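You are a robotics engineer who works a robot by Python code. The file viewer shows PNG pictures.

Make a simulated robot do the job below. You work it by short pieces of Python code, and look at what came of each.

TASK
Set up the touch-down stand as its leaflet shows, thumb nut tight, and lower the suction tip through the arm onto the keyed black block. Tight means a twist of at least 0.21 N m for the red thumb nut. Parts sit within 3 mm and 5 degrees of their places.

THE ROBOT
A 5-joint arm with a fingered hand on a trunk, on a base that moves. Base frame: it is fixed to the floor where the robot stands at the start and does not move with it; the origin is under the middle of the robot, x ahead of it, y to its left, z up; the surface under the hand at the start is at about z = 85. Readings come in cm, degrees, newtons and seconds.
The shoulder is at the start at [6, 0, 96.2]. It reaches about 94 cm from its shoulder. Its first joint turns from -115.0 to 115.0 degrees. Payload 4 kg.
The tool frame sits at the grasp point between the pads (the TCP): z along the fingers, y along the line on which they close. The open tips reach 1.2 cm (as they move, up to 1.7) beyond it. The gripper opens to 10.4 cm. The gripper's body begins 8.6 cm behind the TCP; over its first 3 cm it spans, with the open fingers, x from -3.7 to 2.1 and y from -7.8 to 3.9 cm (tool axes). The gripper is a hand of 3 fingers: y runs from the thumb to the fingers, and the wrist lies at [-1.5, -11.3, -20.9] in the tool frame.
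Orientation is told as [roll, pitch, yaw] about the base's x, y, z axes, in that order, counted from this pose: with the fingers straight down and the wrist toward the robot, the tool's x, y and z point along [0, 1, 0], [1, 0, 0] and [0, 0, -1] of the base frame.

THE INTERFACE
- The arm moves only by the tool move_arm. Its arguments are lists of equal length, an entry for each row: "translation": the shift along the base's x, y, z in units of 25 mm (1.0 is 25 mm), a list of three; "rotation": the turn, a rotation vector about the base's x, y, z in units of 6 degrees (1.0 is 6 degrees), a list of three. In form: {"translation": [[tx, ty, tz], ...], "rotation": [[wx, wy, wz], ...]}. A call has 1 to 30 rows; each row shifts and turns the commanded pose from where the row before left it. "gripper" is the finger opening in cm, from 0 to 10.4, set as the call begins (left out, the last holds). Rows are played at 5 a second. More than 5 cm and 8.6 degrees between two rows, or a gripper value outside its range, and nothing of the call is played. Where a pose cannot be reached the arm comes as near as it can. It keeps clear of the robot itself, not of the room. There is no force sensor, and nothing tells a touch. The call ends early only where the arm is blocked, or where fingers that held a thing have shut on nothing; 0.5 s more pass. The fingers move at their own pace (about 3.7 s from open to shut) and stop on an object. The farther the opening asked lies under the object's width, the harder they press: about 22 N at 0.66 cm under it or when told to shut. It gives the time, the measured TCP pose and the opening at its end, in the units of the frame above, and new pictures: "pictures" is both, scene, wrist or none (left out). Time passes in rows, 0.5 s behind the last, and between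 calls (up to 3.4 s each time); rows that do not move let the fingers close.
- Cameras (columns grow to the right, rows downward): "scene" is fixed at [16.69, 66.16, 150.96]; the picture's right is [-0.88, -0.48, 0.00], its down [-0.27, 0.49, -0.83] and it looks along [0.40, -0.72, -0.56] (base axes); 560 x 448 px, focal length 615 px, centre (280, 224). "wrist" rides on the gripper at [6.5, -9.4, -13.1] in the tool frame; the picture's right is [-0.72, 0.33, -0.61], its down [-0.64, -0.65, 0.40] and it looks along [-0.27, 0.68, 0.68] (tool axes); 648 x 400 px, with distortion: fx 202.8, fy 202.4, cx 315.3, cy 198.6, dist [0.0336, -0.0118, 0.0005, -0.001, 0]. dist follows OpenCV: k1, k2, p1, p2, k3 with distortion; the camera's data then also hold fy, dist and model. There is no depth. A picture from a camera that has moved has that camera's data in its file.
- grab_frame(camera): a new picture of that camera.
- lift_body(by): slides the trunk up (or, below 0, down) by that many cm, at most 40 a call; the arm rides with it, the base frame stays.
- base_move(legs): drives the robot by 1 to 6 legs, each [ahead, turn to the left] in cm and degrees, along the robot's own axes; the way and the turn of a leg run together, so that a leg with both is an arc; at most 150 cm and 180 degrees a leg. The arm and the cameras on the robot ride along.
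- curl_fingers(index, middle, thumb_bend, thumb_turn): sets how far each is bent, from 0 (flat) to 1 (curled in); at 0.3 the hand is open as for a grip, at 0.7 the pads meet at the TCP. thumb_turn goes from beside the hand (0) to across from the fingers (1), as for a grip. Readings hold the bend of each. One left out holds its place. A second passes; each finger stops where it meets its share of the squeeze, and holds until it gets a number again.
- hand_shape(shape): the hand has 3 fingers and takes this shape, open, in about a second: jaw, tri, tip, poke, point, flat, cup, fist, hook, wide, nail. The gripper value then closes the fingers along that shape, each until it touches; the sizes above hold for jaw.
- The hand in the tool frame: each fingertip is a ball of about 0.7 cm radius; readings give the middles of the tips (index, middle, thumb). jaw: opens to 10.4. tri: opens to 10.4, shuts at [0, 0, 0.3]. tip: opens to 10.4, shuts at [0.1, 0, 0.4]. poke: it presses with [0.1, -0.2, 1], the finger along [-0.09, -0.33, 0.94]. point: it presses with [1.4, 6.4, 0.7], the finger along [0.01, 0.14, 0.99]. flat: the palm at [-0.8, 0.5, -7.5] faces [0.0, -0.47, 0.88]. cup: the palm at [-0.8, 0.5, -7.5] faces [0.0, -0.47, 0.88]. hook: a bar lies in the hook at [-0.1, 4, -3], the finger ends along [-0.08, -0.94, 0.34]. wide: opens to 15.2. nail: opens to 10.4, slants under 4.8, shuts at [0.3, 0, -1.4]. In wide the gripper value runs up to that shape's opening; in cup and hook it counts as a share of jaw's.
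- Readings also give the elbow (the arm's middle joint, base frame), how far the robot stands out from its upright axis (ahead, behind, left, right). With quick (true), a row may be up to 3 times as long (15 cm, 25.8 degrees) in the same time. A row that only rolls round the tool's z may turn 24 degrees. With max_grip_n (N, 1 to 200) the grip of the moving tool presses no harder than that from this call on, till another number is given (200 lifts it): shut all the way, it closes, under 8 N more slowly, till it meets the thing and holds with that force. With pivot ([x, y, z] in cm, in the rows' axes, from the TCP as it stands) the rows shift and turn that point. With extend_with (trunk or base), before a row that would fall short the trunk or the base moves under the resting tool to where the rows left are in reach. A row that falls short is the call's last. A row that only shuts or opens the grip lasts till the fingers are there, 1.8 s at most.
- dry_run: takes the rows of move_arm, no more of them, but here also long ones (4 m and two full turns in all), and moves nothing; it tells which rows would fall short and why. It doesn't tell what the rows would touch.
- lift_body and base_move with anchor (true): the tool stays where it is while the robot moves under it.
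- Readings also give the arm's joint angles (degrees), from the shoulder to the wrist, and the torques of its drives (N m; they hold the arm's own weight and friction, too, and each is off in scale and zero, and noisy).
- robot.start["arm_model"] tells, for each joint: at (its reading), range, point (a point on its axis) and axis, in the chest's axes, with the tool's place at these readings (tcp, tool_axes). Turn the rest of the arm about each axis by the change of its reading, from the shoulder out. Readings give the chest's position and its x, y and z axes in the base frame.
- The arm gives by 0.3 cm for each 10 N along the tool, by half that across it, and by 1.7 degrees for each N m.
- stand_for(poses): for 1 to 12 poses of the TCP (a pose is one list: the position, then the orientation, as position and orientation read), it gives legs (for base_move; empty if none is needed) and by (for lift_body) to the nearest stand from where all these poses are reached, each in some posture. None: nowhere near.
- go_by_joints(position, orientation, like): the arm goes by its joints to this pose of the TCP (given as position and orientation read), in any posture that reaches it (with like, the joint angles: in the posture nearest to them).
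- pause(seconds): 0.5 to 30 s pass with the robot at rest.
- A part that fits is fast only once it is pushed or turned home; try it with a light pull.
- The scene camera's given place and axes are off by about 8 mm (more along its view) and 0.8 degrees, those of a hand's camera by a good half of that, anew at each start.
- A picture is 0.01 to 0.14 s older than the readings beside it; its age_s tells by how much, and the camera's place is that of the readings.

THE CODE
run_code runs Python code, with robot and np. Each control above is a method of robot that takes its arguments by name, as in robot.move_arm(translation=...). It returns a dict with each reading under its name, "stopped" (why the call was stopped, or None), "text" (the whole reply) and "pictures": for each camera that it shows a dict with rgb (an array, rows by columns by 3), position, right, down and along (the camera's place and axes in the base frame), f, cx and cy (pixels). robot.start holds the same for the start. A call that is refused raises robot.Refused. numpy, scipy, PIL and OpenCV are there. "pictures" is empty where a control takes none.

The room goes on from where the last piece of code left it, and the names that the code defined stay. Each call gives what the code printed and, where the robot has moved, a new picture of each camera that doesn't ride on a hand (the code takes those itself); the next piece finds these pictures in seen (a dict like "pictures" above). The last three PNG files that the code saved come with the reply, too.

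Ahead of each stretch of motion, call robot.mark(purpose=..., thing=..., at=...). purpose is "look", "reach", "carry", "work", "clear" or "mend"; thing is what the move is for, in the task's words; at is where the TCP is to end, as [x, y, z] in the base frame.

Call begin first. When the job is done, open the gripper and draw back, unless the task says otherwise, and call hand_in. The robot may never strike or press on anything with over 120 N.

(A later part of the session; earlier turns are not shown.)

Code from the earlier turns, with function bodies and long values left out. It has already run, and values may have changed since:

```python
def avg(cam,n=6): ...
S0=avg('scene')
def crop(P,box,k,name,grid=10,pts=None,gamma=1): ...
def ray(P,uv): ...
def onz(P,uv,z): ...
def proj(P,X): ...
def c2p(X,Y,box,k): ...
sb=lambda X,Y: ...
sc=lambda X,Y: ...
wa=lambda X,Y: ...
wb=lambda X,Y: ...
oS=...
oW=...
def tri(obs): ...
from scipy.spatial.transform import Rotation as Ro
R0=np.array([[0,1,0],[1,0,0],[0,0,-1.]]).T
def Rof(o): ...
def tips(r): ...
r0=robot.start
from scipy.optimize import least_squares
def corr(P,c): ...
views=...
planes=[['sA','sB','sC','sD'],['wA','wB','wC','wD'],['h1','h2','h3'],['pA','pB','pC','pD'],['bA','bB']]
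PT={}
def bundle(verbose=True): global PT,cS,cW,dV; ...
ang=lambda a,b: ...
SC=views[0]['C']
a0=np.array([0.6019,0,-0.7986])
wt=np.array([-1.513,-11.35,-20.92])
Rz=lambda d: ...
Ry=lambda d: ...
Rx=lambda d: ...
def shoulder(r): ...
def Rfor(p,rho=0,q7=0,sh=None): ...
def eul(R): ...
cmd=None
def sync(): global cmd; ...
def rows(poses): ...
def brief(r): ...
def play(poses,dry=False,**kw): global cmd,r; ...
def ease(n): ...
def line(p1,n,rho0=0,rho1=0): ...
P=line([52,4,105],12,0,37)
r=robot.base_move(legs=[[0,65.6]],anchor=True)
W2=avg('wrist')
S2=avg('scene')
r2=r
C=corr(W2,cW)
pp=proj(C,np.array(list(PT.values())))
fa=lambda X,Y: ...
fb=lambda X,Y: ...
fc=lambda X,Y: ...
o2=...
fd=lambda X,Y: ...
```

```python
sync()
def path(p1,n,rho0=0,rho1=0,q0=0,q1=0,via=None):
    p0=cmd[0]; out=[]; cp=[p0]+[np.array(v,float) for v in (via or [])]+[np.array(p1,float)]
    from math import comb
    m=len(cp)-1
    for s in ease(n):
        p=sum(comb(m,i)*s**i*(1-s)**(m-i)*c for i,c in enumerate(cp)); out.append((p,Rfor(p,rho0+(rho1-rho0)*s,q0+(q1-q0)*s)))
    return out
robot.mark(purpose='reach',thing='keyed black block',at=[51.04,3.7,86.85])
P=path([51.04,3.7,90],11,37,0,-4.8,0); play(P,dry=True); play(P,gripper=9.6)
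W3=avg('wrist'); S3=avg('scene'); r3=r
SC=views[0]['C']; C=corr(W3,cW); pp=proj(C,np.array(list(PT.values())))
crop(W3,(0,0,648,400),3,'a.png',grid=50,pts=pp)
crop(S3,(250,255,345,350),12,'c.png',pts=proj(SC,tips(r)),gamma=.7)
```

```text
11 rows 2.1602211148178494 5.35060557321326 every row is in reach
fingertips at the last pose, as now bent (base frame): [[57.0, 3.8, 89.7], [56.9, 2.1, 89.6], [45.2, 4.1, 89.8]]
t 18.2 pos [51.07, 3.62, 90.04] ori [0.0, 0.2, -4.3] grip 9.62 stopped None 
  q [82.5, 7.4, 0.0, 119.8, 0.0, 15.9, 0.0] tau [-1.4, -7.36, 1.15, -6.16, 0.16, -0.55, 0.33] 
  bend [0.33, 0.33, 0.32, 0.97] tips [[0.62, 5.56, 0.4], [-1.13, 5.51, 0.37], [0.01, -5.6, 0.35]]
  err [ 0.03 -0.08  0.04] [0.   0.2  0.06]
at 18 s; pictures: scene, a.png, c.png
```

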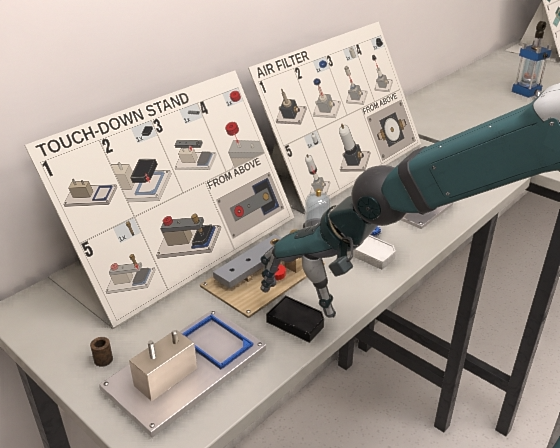

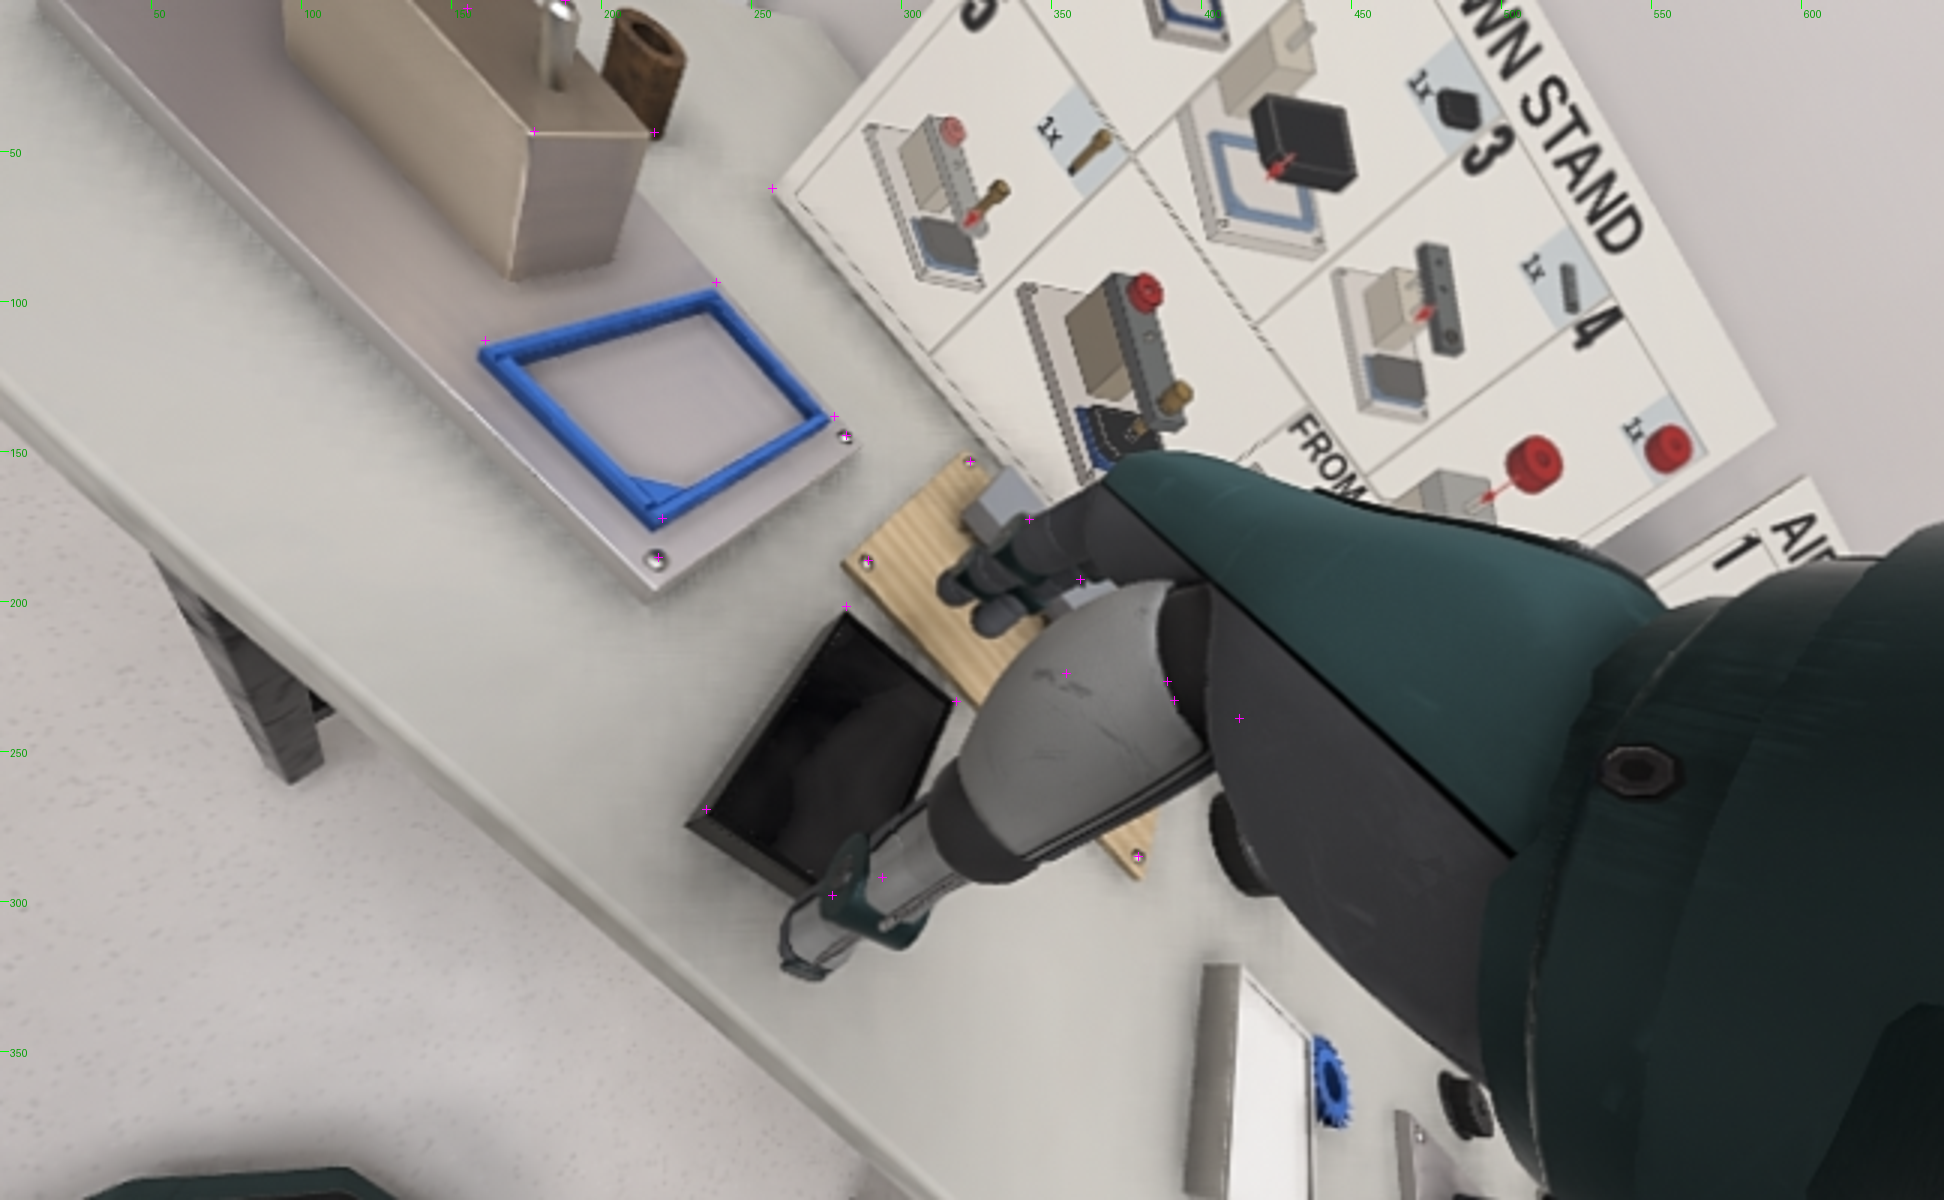

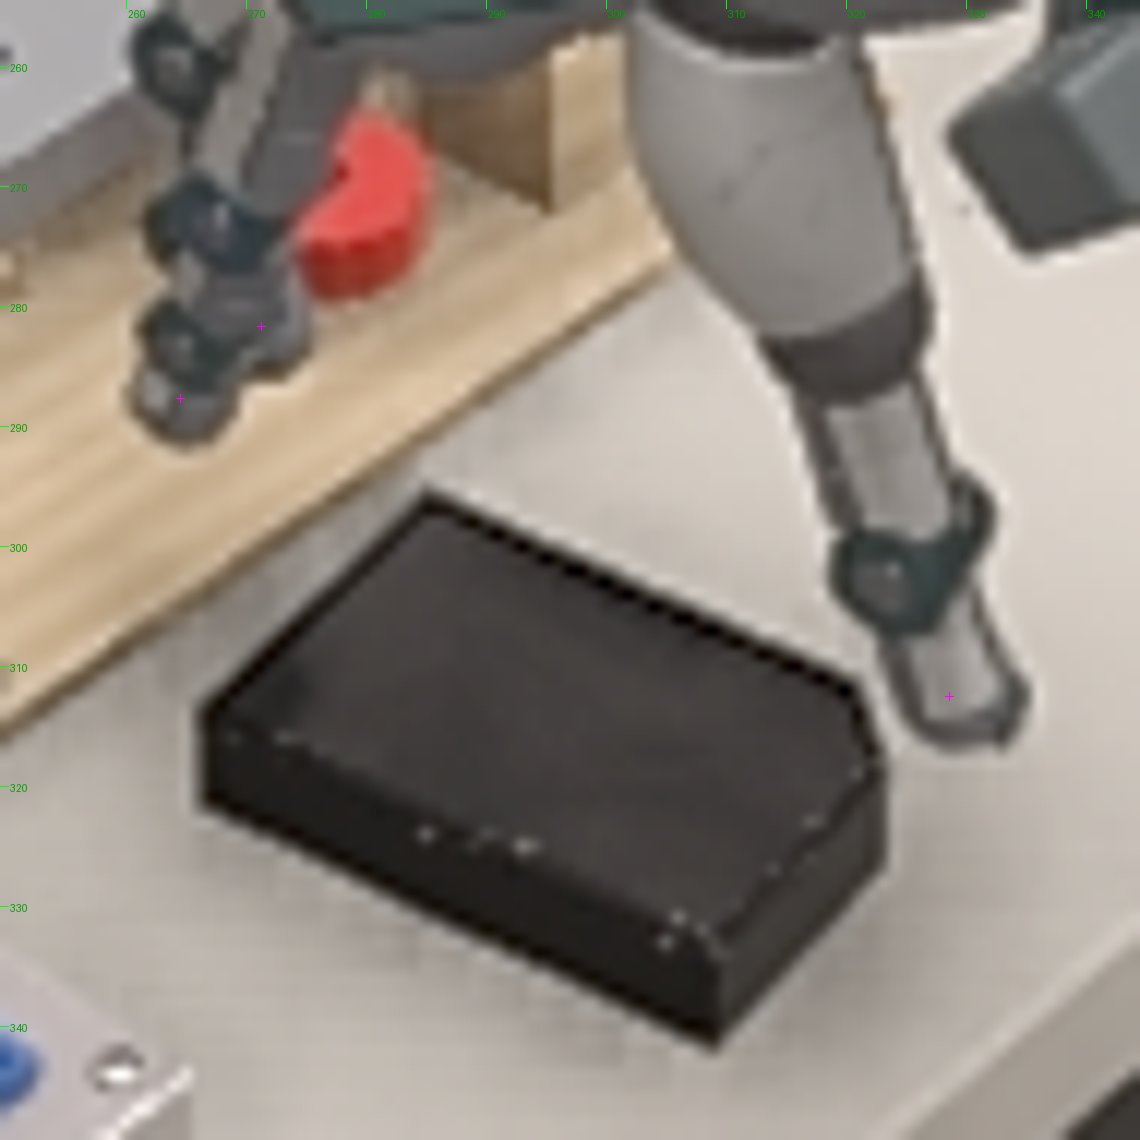

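```python
crop(W3,(150,80,340,210),9,'a.png')
crop(W3,(215,190,395,310),9,'b.png',gamma=.6)
crop(W3,(150,0,280,100),9,'c.png')
```

```text
at 18 s; pictures: a.png, b.png, c.png
```

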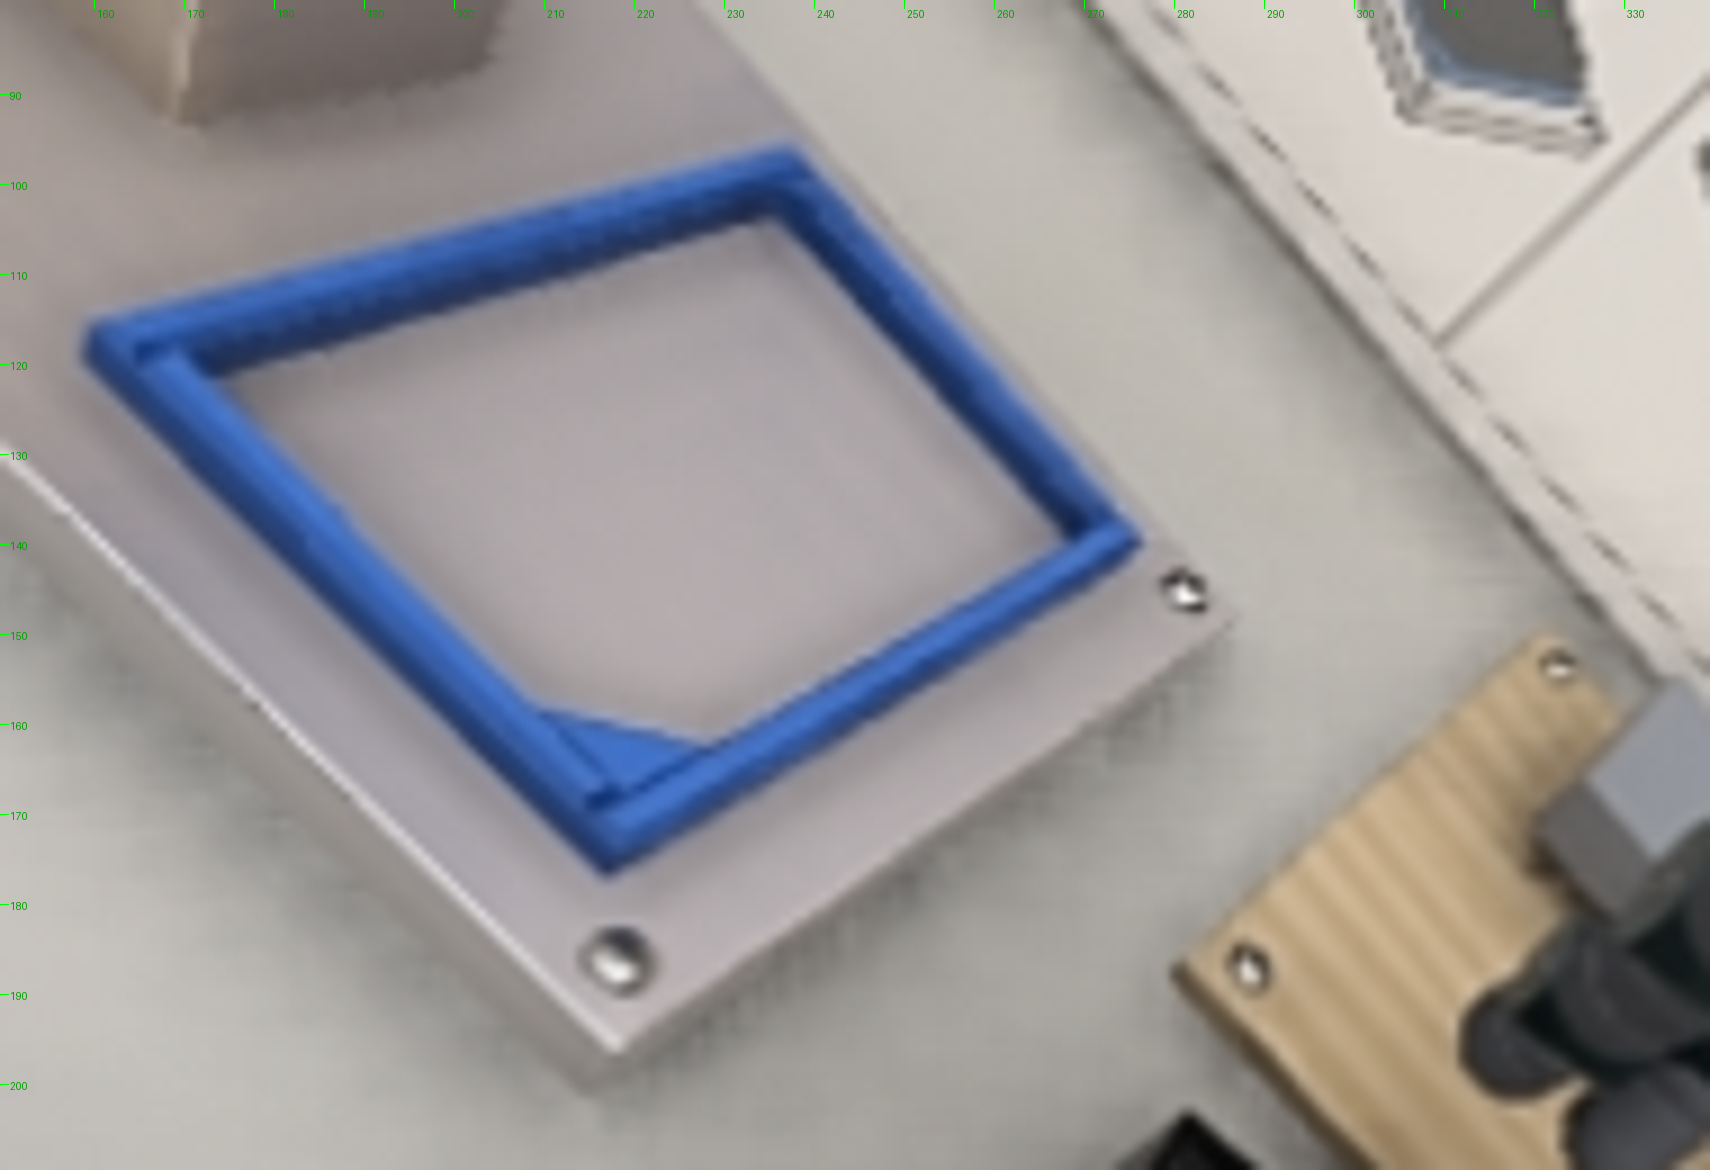

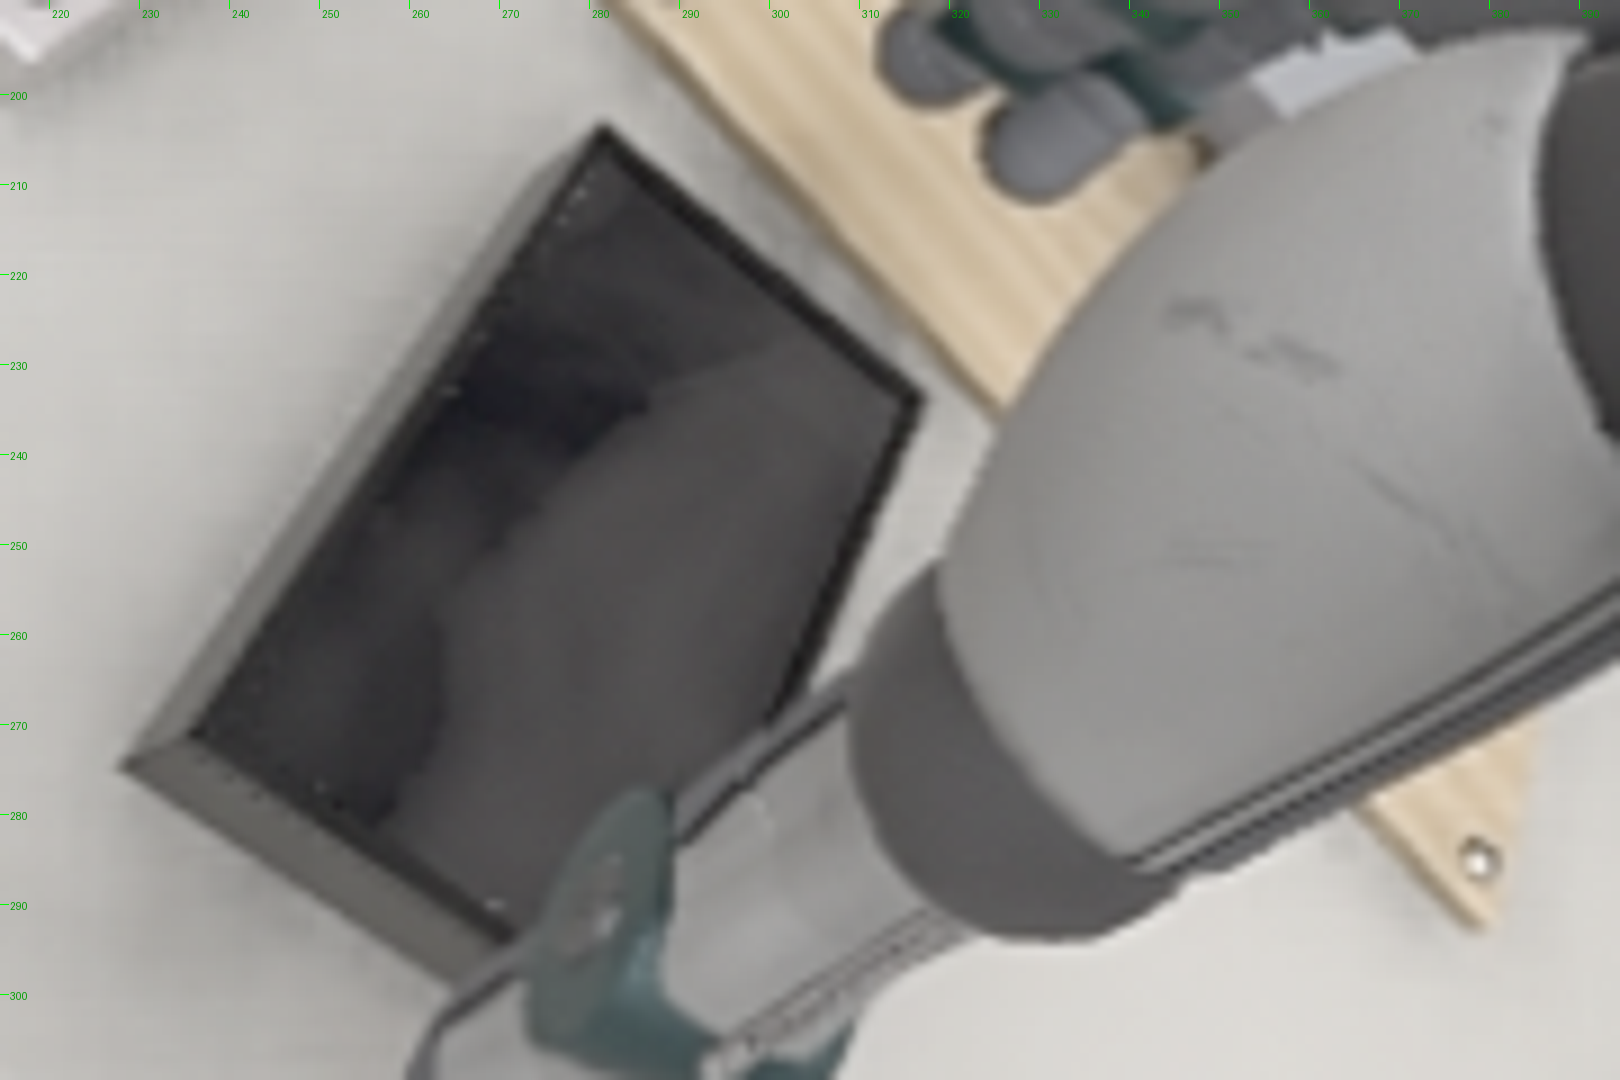

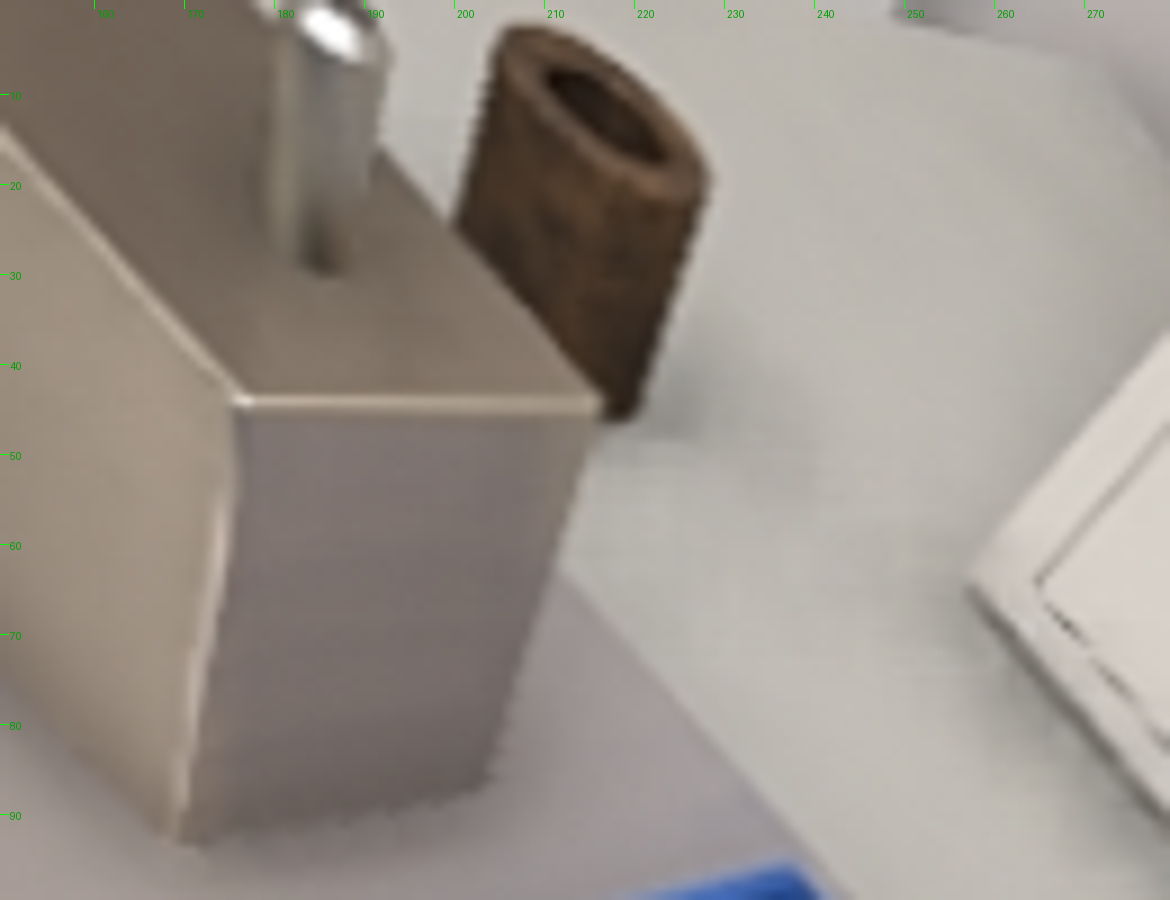

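```python
ga=lambda X,Y:c2p(X,Y,(150,80),9); gb=lambda X,Y:c2p(X,Y,(215,190),9); gc=lambda X,Y:c2p(X,Y,(150,0),9); gs=lambda X,Y:c2p(X,Y,(250,255),12)
o3={'sC':ga(618,961),'sD':ga(1184,590),'wA':ga(1558,666),'wB':ga(1248,969),'bB':gb(603,118),'bA':gb(928,398),'bC':gb(186,736),'wC':gb(1478,860),'pC':gc(238,402),'pD':gc(606,401),'lfB':gc(966,574),'bC0':gb(115,767),'i1':ga(770,222),'i4':ga(228,378),'pC0':gc(178,846),'eC':ga(616,1052)}
o3.pop('i4')
sn=lambda X,Y:c2p(X,Y,(175,305),15)
oS.update({'bC0':fd(893,950),'i1':sn(553,233),'eC':sc(1447,398)}); oW.update({'i1':wa(705,630),'pC0':wa(220,760),'eC':wa(352,1324)}); o2.update({'i1':fb(507,101),'pC0':fa(718,890),'eC':fb(290,728)})
NO={}
for v in views:
    for k in ('n1','n2','n3','n4'):
        if k in v['o']: NO[(id(v),k)]=v['o'].pop(k)
planes.pop()
views.append(dict(P=W3,cam='w',o=o3,known=[(tips(r3)[1],gb(1036,150),.7),(tips(r3)[0],gb(932,52),.7)]))
views[0]['known']+= [(tips(r3)[0],gs(187,396),.7),(tips(r3)[1],gs(262,328),.7),(tips(r3)[2],gs(955,693),.7)]
bundle()
C=views[3]['C']; zp=PT['i1'][2]
print('outer bottom corner',onz(C,ga(608,880),zp),onz(C,ga(80,358),zp), 'inner',onz(C,ga(228,378),zp),onz(C,ga(1066,540),zp))
```

```text
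0 s rms 4.33 {'i1': [-26.6, 16.2]}
   known [-0.44  0.7 ]
   known [0.45 0.34]
   known [0.27 0.05]
   known [0.17 0.08]
   known [ 0.61 -0.33]
   known [-0.05 -0.28]
   known [-0.26  0.14]
   known [ 0.24 -0.14]
   known [-0.18  0.17]
1 w rms 0.26 {'i1': [-0.4, 1.3]}
   known [-0.36  0.33]
   known [0.11 0.21]
2 w rms 0.25 {'bB': [0.8, 0.5]}
3 w rms 0.44 {'i1': [2.2, -0.4]}
   known [ 0.66 -0.75]
   known [ 0.26 -0.91]
cS [-0.81 -0.02  0.15  0.42 -1.1  -0.62] [0.27 0.26 0.17 0.16 0.17 0.11]
cW [ 0.38 -0.08  0.09  0.35  0.21 -0.16] [0.06 0.07 0.1  0.13 0.12 0.12]
bA [54.8   0.71 86.64] [0.07 0.08 0.09]
bB [55.27  6.05 86.64] [0.07 0.07 0.09]
bC [47.34  6.65 86.64] [0.07 0.08 0.09]
bC0 [47.29  6.68 85.02] [0.08 0.09 0.15]
bD [47.02  2.52 86.64] [0.08 0.09 0.09]
bE [48.09  1.22 86.64] [0.08 0.09 0.09]
eC [52.15 11.12 86.03] [0.07 0.07 0.1 ]
h1 [65.18  0.56 87.66] [0.09 0.09 0.12]
h2 [64.34 -3.16 87.66] [0.09 0.1  0.12]
h3 [ 62.82 -10.    87.66] [0.1  0.11 0.12]
i1 [63.19 16.02 86.36] [0.1  0.1  0.17]
lfB [74.67 19.2  85.32] [0.1  0.08 0.11]
lfT [ 89.01  15.86 111.38] [0.13 0.09 0.11]
nut [59.24 -3.92 87.06] [0.08 0.1  0.15]
pA [63.58 26.84 91.07] [0.08 0.07 0.08]
pB [59.78 27.63 91.07] [0.08 0.08 0.08]
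pC [58.04 20.07 91.07] [0.07 0.07 0.08]
pC0 [58.05 19.98 86.25] [0.08 0.08 0.11]
pD [61.8  19.19 91.08] [0.07 0.07 0.08]
pin [60.29 21.27 92.99] [0.07 0.07 0.1 ]
sA [67.13 28.5  86.17] [0.09 0.08 0.09]
sB [57.21 30.7  86.16] [0.09 0.08 0.09]
sC [52.93 11.66 86.17] [0.07 0.07 0.09]
sD [62.87  9.46 86.17] [0.08 0.07 0.09]
stud [61.16 24.89 93.8 ] [0.07 0.07 0.1 ]
tip [57.81 -8.07 92.41] [0.09 0.11 0.14]
wA [68.53  3.72 85.59] [0.09 0.08 0.1 ]
wB [58.57  5.92 85.58] [0.07 0.07 0.1 ]
wC [ 54.73 -11.17  85.58] [0.1  0.13 0.1 ]
wD [ 64.71 -13.39  85.58] [0.11 0.12 0.1 ]
outer bottom corner [53.51 12.21 86.36] [54.9  18.49 86.36] inner [55.74 17.73 86.36] [61.89 11.05 86.36]
at 18 s; pictures: none, as the robot has not moved
```

```python
oS['i2']=oS.pop('i1'); oW['i2']=wa(878,802); o2['i2']=fb(664,355); o3['i2']=ga(1066,540); planes.append(['i1','i2'])
bundle(False); print({k:PT[k] for k in('i1','i2','eC','bA','bB','bC','bC0')})
robot.mark(purpose='reach',thing='keyed black block',at=[51.07,3.68,86.85])
P=path([51.05,3.74,86.82],5); play(P)
play([cmd]*2,gripper=7.0,max_grip_n=15)
W4=avg('wrist'); S4=avg('scene'); r4=r
SC=views[0]['C']; C=corr(W4,cW); pp=proj(C,np.array(list(PT.values())))
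crop(W4,(180,120,400,360),6,'a.png',grid=50,pts=pp,gamma=.7)
crop(S4,(250,265,345,350),12,'c.png',pts=proj(SC,tips(r)),gamma=.7)
```

```text
{'i1': array([63.34, 16.19, 86.03]), 'i2': array([62.15, 11.  , 86.04]), 'eC': array([52.15, 11.12, 86.03]), 'bA': array([54.79,  0.71, 86.64]), 'bB': array([55.26,  6.05, 86.64]), 'bC': array([47.33,  6.65, 86.64]), 'bC0': array([47.28,  6.68, 85.03])}
t 19.4 pos [51.24, 3.73, 86.95] ori [0.0, 0.3, -4.3] grip 9.62 stopped None 
  q [82.4, 10.6, 0.0, 121.7, 0.0, 10.9, 0.0] tau [-1.47, -8.29, 0.88, -5.58, 0.13, -0.45, 0.31] 
  bend [0.33, 0.33, 0.32, 0.97] tips [[0.62, 5.56, 0.4], [-1.13, 5.51, 0.37], [0.01, -5.6, 0.35]]
  err [ 0.19 -0.01  0.13] [0.   0.3  0.02]
t 20.7 pos [51.24, 3.73, 86.99] ori [0.0, 0.3, -4.3] grip 8.06 stopped None 
  q [82.4, 10.5, 0.0, 121.7, 0.0, 10.9, 0.0] tau [-0.93, -7.63, 1.13, -5.52, 0.08, -0.5, 0.26] 
  bend [0.41, 0.41, 0.38, 0.99] tips [[0.58, 4.55, 0.47], [-1.05, 4.52, 0.39], [-0.03, -4.49, 0.44]]
  err [ 0.19 -0.01  0.17] [0.   0.3  0.02]
at 21 s; pictures: scene, a.png, c.png
```

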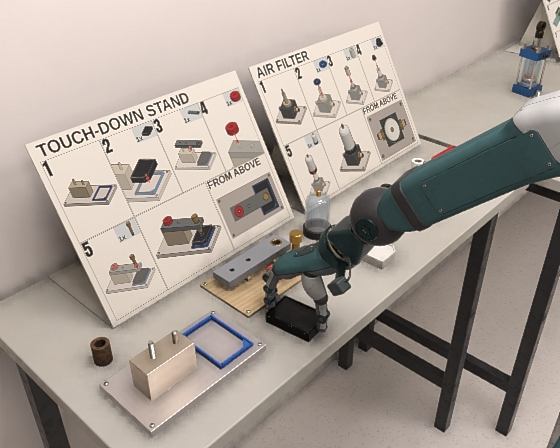

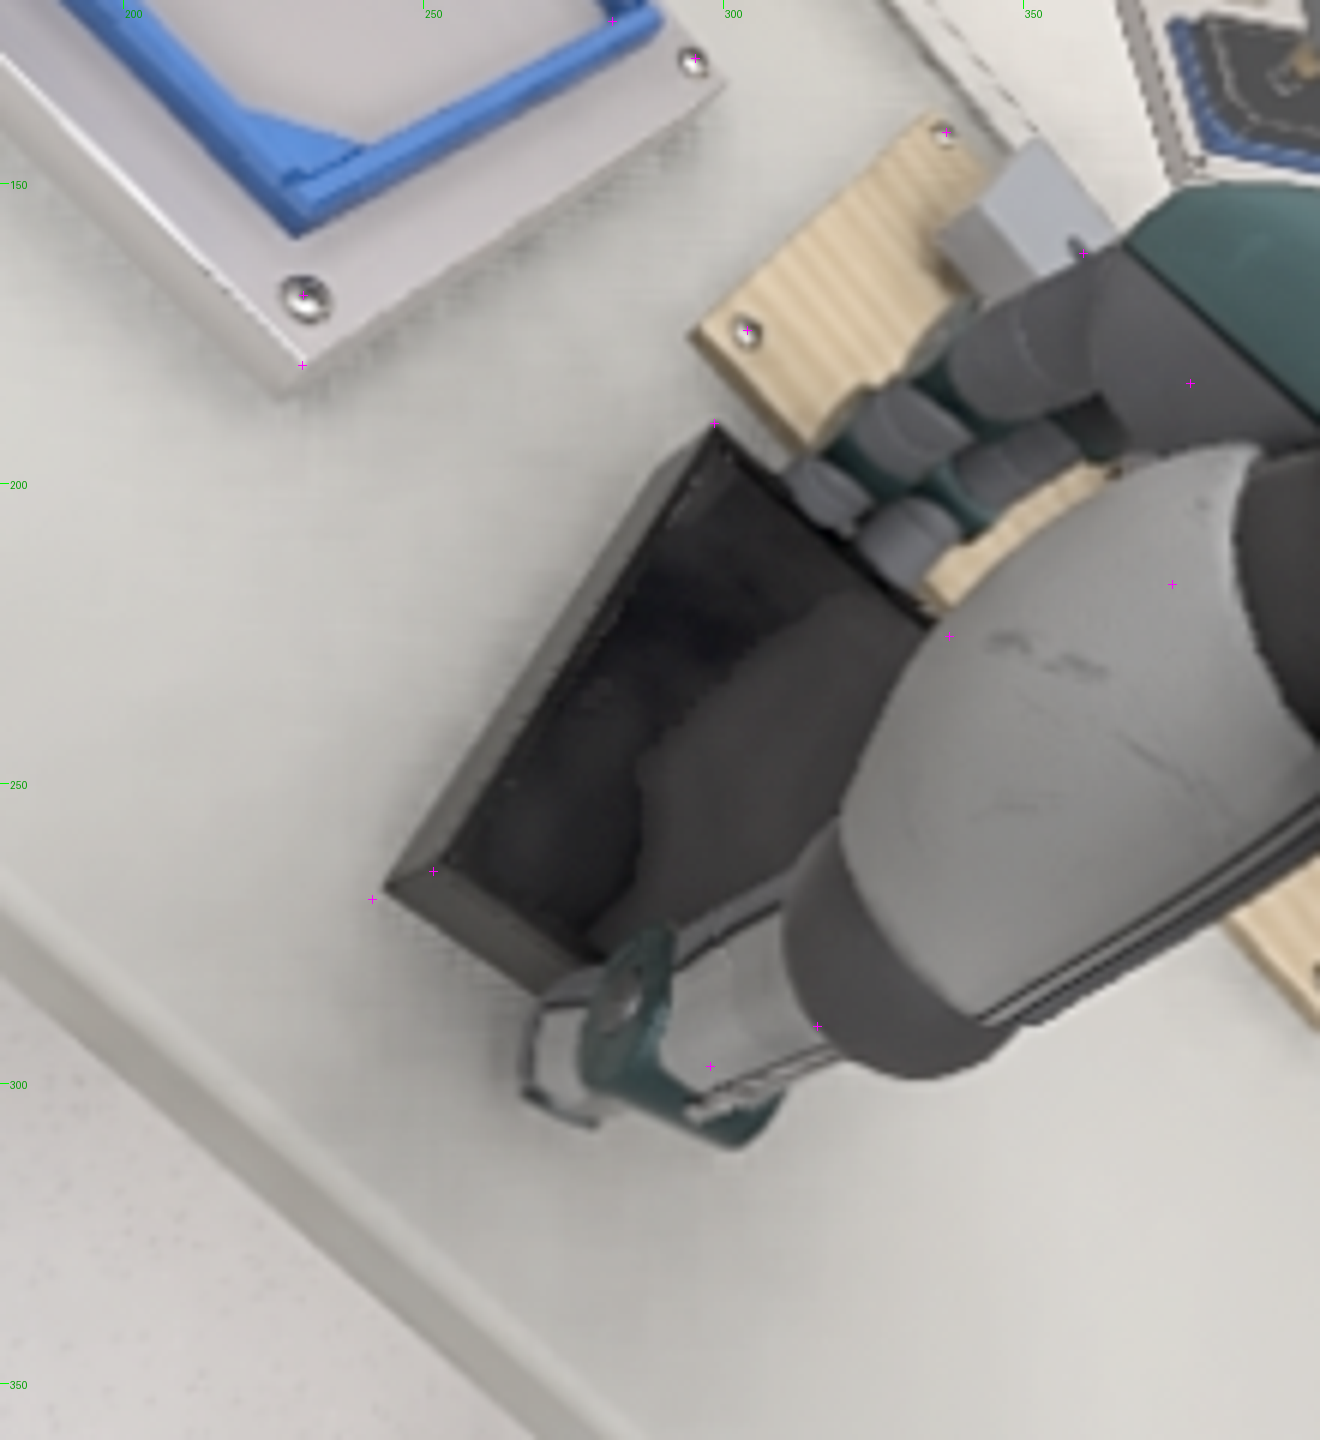

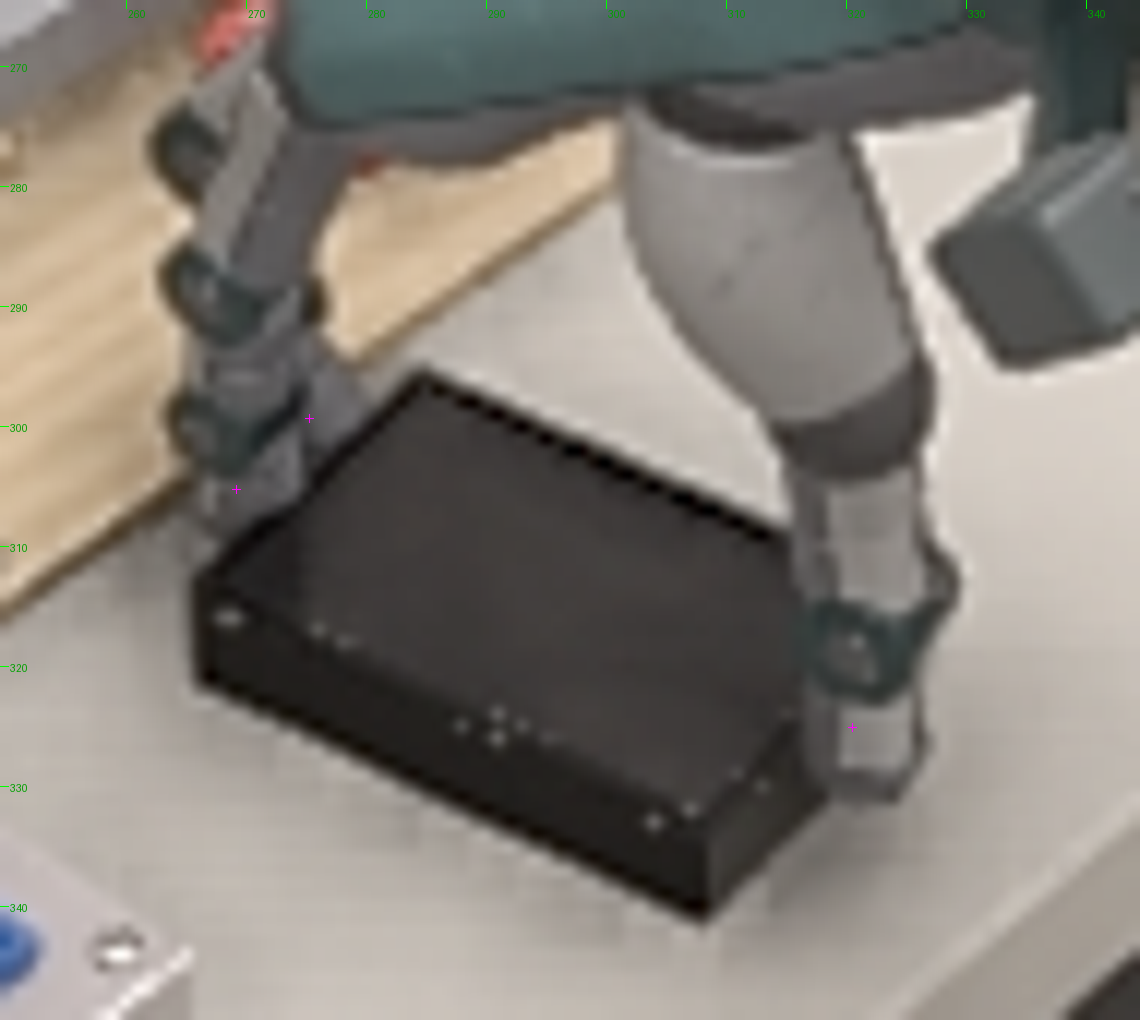

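```python
p=cmd[0]+[-0.05,0,-0.33]
play(path(p,3),gripper=8.8)
print(tips(r))
```

```text
t 22.1 pos [51.12, 3.66, 86.48] ori [0.0, 0.3, -4.3] grip 8.7 stopped None 
  q [82.4, 10.9, 0.0, 121.9, 0.0, 10.4, 0.0] tau [-1.23, -8.12, 1.18, -5.43, 0.16, -0.42, 0.28] 
  bend [0.37, 0.36, 0.37, 0.98] tips [[0.61, 4.99, 0.44], [-1.17, 5.03, 0.43], [-0.03, -5.13, 0.3]]
  err [ 0.12 -0.08 -0.01] [0.   0.3  0.03]
[[56.14  3.89 86.01]
 [56.05  2.12 86.02]
 [46.    4.01 86.21]]
at 22 s; pictures: scene
```

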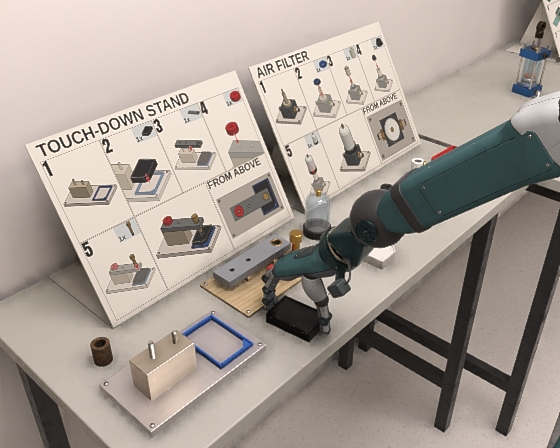

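```python
p=cmd[0]+[0,0,0.08]
play([(p,Rfor(p))]*4,gripper=7.0,max_grip_n=15)
print(tips(r)); W4=avg('wrist'); r4=r
robot.mark(purpose='carry',thing='keyed black block',at=[58.75,14.4,87.6])
play(path([51.0,3.74,96.5],8))
W5=avg('wrist'); S5=avg('scene'); r5=r
crop(W4,(220,170,360,320),8,'a.png',grid=10,gamma=.7)
crop(W5,(220,170,360,320),8,'b.png',grid=10,gamma=.7)
```

```text
t 24.0 pos [51.06, 3.72, 86.56] ori [0.0, 0.3, -4.3] grip 7.5 stopped None 
  q [82.4, 10.8, 0.0, 122.0, 0.0, 10.4, 0.0] tau [-0.83, -8.19, 1.31, -5.58, 0.15, -0.46, 0.24] 
  bend [0.42, 0.42, 0.41, 0.99] tips [[0.54, 4.39, 0.36], [-1.12, 4.44, 0.39], [-0.09, -4.48, 0.31]]
  err [ 0.06 -0.02 -0.01] [0.   0.3  0.03]
[[55.48  3.93 86.18]
 [55.4   2.27 86.15]
 [46.58  3.97 86.27]]
t 25.9 pos [51.28, 3.7, 96.51] ori [0.0, 0.2, -4.3] grip 7.55 stopped None 
  q [82.4, 2.5, 0.0, 113.9, 0.0, 26.7, 0.0] tau [-0.83, -6.21, 1.37, -6.87, 0.14, -0.38, 0.25] 
  bend [0.42, 0.42, 0.41, 0.99] tips [[0.54, 4.39, 0.36], [-1.12, 4.44, 0.39], [0.02, -4.63, 0.35]]
  err [ 0.28 -0.04  0.01] [0.   0.2  0.03]
at 26 s; pictures: scene, a.png, b.png
```

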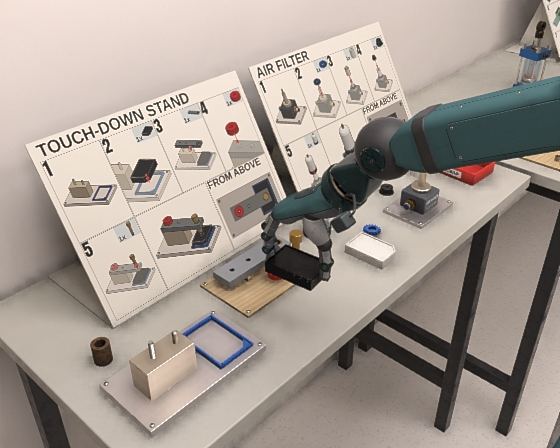

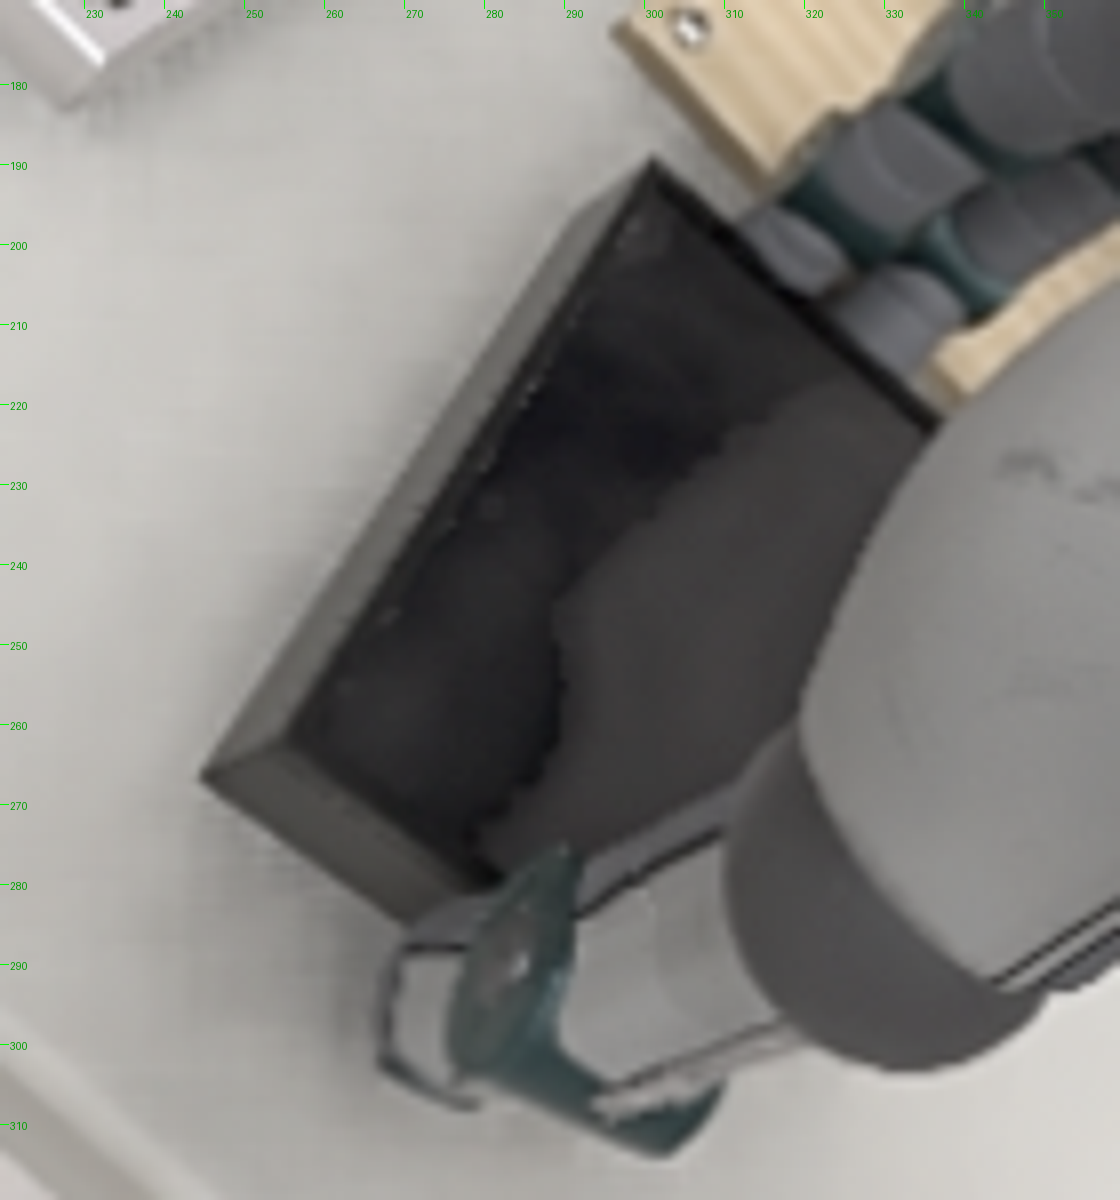

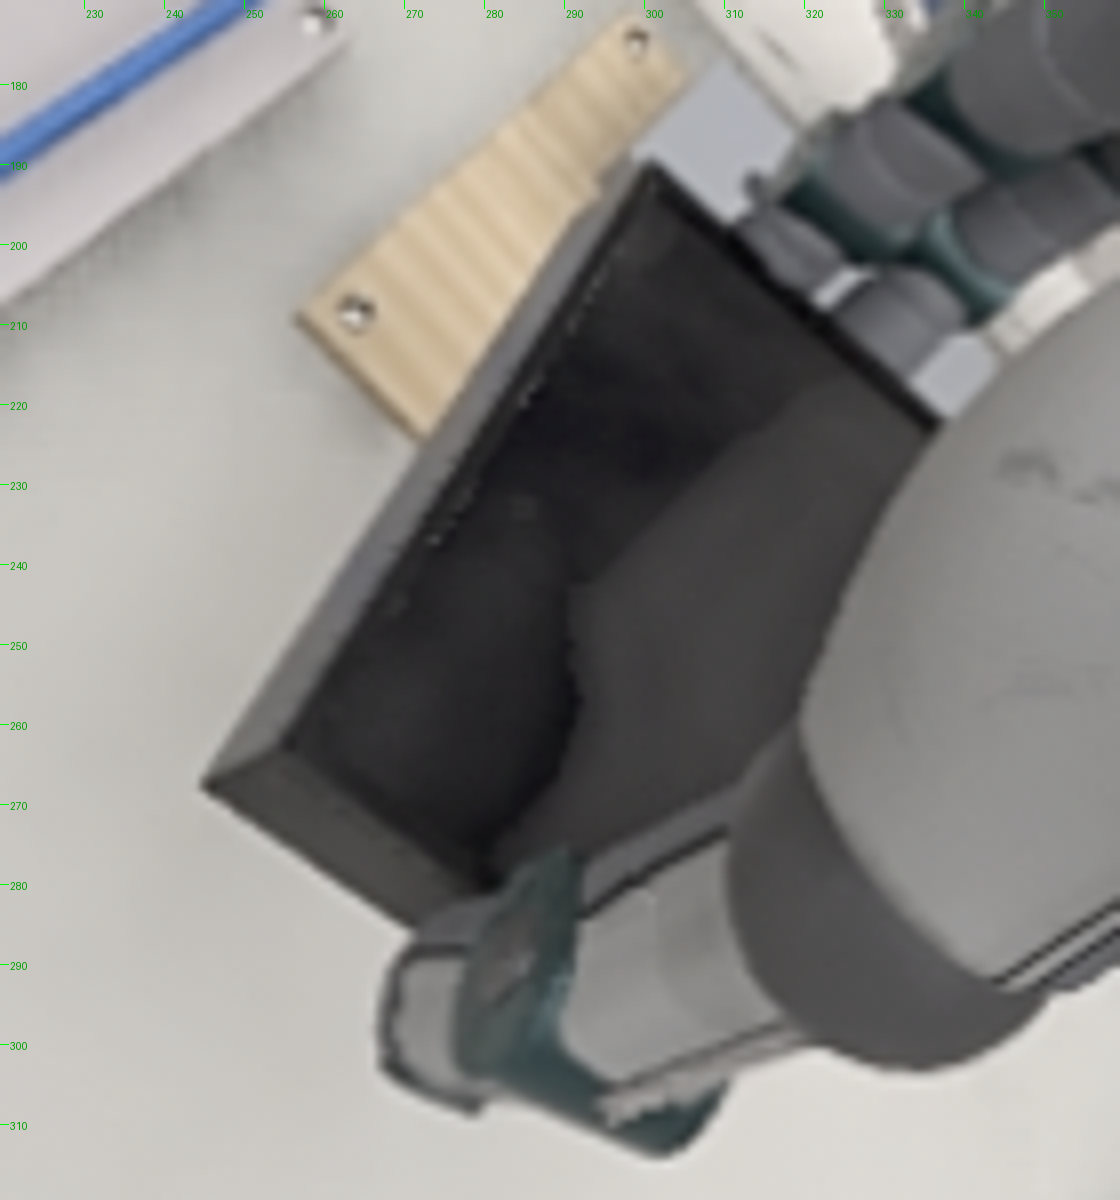

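```python
from scipy.ndimage import map_coordinates
def edgepts(C,A,B,n=12,w=2.5,sign=0,ch=None,t0=.12,t1=.88):
    im=C['rgb'].astype(float); g=im.mean(2) if ch is None else im@np.array(ch,float)
    out=[]
    for t in np.linspace(t0,t1,n):
        X=A+(B-A)*t; p=proj(C,X)[0]; d=proj(C,X+(B-A)*.01)[0]-p; d/=np.linalg.norm(d); nn=np.array([-d[1],d[0]])
        s=np.arange(-w-.5,w+.51,.1); prof=0
        for a in(-1,-.5,0,.5,1):
            q=p+a*d+s[:,None]*nn; prof=prof+map_coordinates(g,[q[:,1],q[:,0]],order=3)
        gr=(prof[10:]-prof[:-10])/5; ss=s[5:-5]; gr=np.abs(gr) if sign==0 else gr*sign
        i=gr.argmax(); m=(np.abs(ss-ss[i])<=.8); wgt=np.clip(gr[m]-.5*gr[i],0,None)
        if gr[i]>4: out.append((t,p+nn*(ss[m]@wgt/wgt.sum()),nn))
    return out
def fitpose(obs,T0,free=range(6),prior=None,it=3,w=2.5):
    # obs: (C,A,B,kw) edges in the object's frame; T0=(p,R)
    p,Rm=T0; free=list(free); x=np.zeros(6)
    def T(x): return p+x[:3],Ro.from_rotvec(np.radians(x[3:])).as_matrix()@Rm
    for k in range(it):
        q,Q=T(x); E=[]
        for C,A,B,kw in obs:
            A=np.array(A,float);B=np.array(B,float)
            E.append((C,[(A+(B-A)*t,uv,nn) for t,uv,nn in edgepts(C,q+Q@A,q+Q@B,w=w if k==0 else 1.5,**kw)]))
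        def res(y,sep=False):
            z=x.copy(); z[free]=y; q,Q=T(z); rr=[np.array([(proj(C,q+Q@X)[0]-uv)@nn for X,uv,nn in L]) for C,L in E]
            if sep: return rr
            return np.r_[np.concatenate(rr)/.5,(z/(prior if prior is not None else np.r_[2,2,2,20,20,20]))]
        sol=least_squares(res,x[free],loss='soft_l1'); x[free]=sol.x
    print('fit',x,'edge means',[round(float(np.median(e)),2) if len(e) else None for e in res(sol.x,True)])
    return T(x)
SC=views[0]['C']
def camS(S): return corr(S,cS)
def camW(Wp): return corr(Wp,cW)
def blockedges(Cs,Cw,L=3.97,Wd=2.68,H=1.6):
    o=[]
    if Cs is not None: o+=[(Cs,[L,Wd,0],[-L,Wd,0],{}),(Cs,[L,-Wd,H],[-1,-Wd,H],{}),(Cs,[-L,Wd,0],[-L,1,0],dict(n=5)),(Cs,[L,Wd,0],[L,Wd,H],dict(n=4,t0=.25,t1=.75))]
    if Cw is not None: o+=[(Cw,[L,Wd,0],[-L,Wd,0],dict(t0=.3)),(Cw,[L,Wd,H],[-L,Wd,H],{}),(Cw,[-L,Wd,0],[-L,.8,0],dict(n=6)),(Cw,[L,Wd,H],[L,1.4,H],dict(n=4,t0=.25,t1=.8))]
    return o
Tb0=fitpose(blockedges(camS(S0),camW(W3)),(np.array([51.06,3.68,85.03]),Rz(-4.4)),free=[0,1,2,5]); print(Tb0[0],eul(Tb0[1]@R0))
Tb4=fitpose(blockedges(None,camW(W4)),Tb0,free=[0,1,5]); print(Tb4[0],eul(Tb4[1]@R0),Tb4[0]-r4['position'])
Tb5=fitpose(blockedges(camS(S5),camW(W5)),(Tb4[0]+np.array(r5['position'])-r4['position'],Tb4[1])); print(Tb5[0],eul(Tb5[1]@R0),Tb5[0]-r5['position'])
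# nest: foot lines of the rails
blue=[-1,0,1.]
def nestedges(Li=4.1,Wi=2.8,t=.4):
    Lo,Wo=Li+t,Wi+t; o=[]
    Cs=camS(S0); k=dict(ch=[1,0,0])
    o+=[(Cs,[Li,-Wi,0],[-Li+1.5,-Wi,0],k),(Cs,[Li,-Wi,0],[Li,Wi-.7,0],k),(Cs,[-Lo,Wo,0],[0,Wo,0],k),(Cs,[-Lo,Wo,0],[-Lo,-Wo,0],k)]
    for Wp in (W3,W4,W5):
        Cw=camW(Wp); o+=[(Cw,[Li,Wi,0],[-Li+.8,Wi,0],k),(Cw,[Li,-Wi+.4,0],[Li,Wi,0],k),(Cw,[-Lo,-Wo,0],[Lo,-Wo,0],k),(Cw,[-Lo,Wo,0],[-Lo,-Wo,0],k)]
    return o
Tn=fitpose(nestedges(),(np.array([58.75,14.45,86.03]),Rz(-12.55)),free=[0,1,2,5]); print(Tn[0],eul(Tn[1]@R0))
```

```text
fit [-0.05 -0.   -0.02  0.    0.   -0.12] edge means [-0.08, -0.04, 0.1, 0.13, -0.12, 0.2, -0.21, 0.4]
[51.01  3.68 85.01] [ 0.    0.   -4.52]
fit [ 0.01  0.1   0.    0.    0.   -0.81] edge means [-0.22, 0.24, -0.14, 0.81]
[51.02  3.78 85.01] [ 0.    0.   -5.33] [-0.04  0.06 -1.55]
fit [-0.15 -0.05  0.09 -0.29 -0.43  0.45] edge means [-0.09, 0.09, -0.05, -0.19, -0.09, 0.06, 0.04, 0.01]
[51.09  3.7  95.05] [-0.25 -0.45 -4.88] [-0.19  0.   -1.46]
fit [-0.03 -0.03  0.07  0.    0.    0.05] edge means [-0.13, -0.11, 0.17, 0.06, 0.65, 0.18, -0.43, -0.41, -1.17, -0.25, 0.99, 0.13, 0.59, 0.05, -0.18, 0.09]
[58.72 14.42 86.1 ] [  0.    0.  -12.5]
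at 26 s; pictures: none, as the robot has not moved
```

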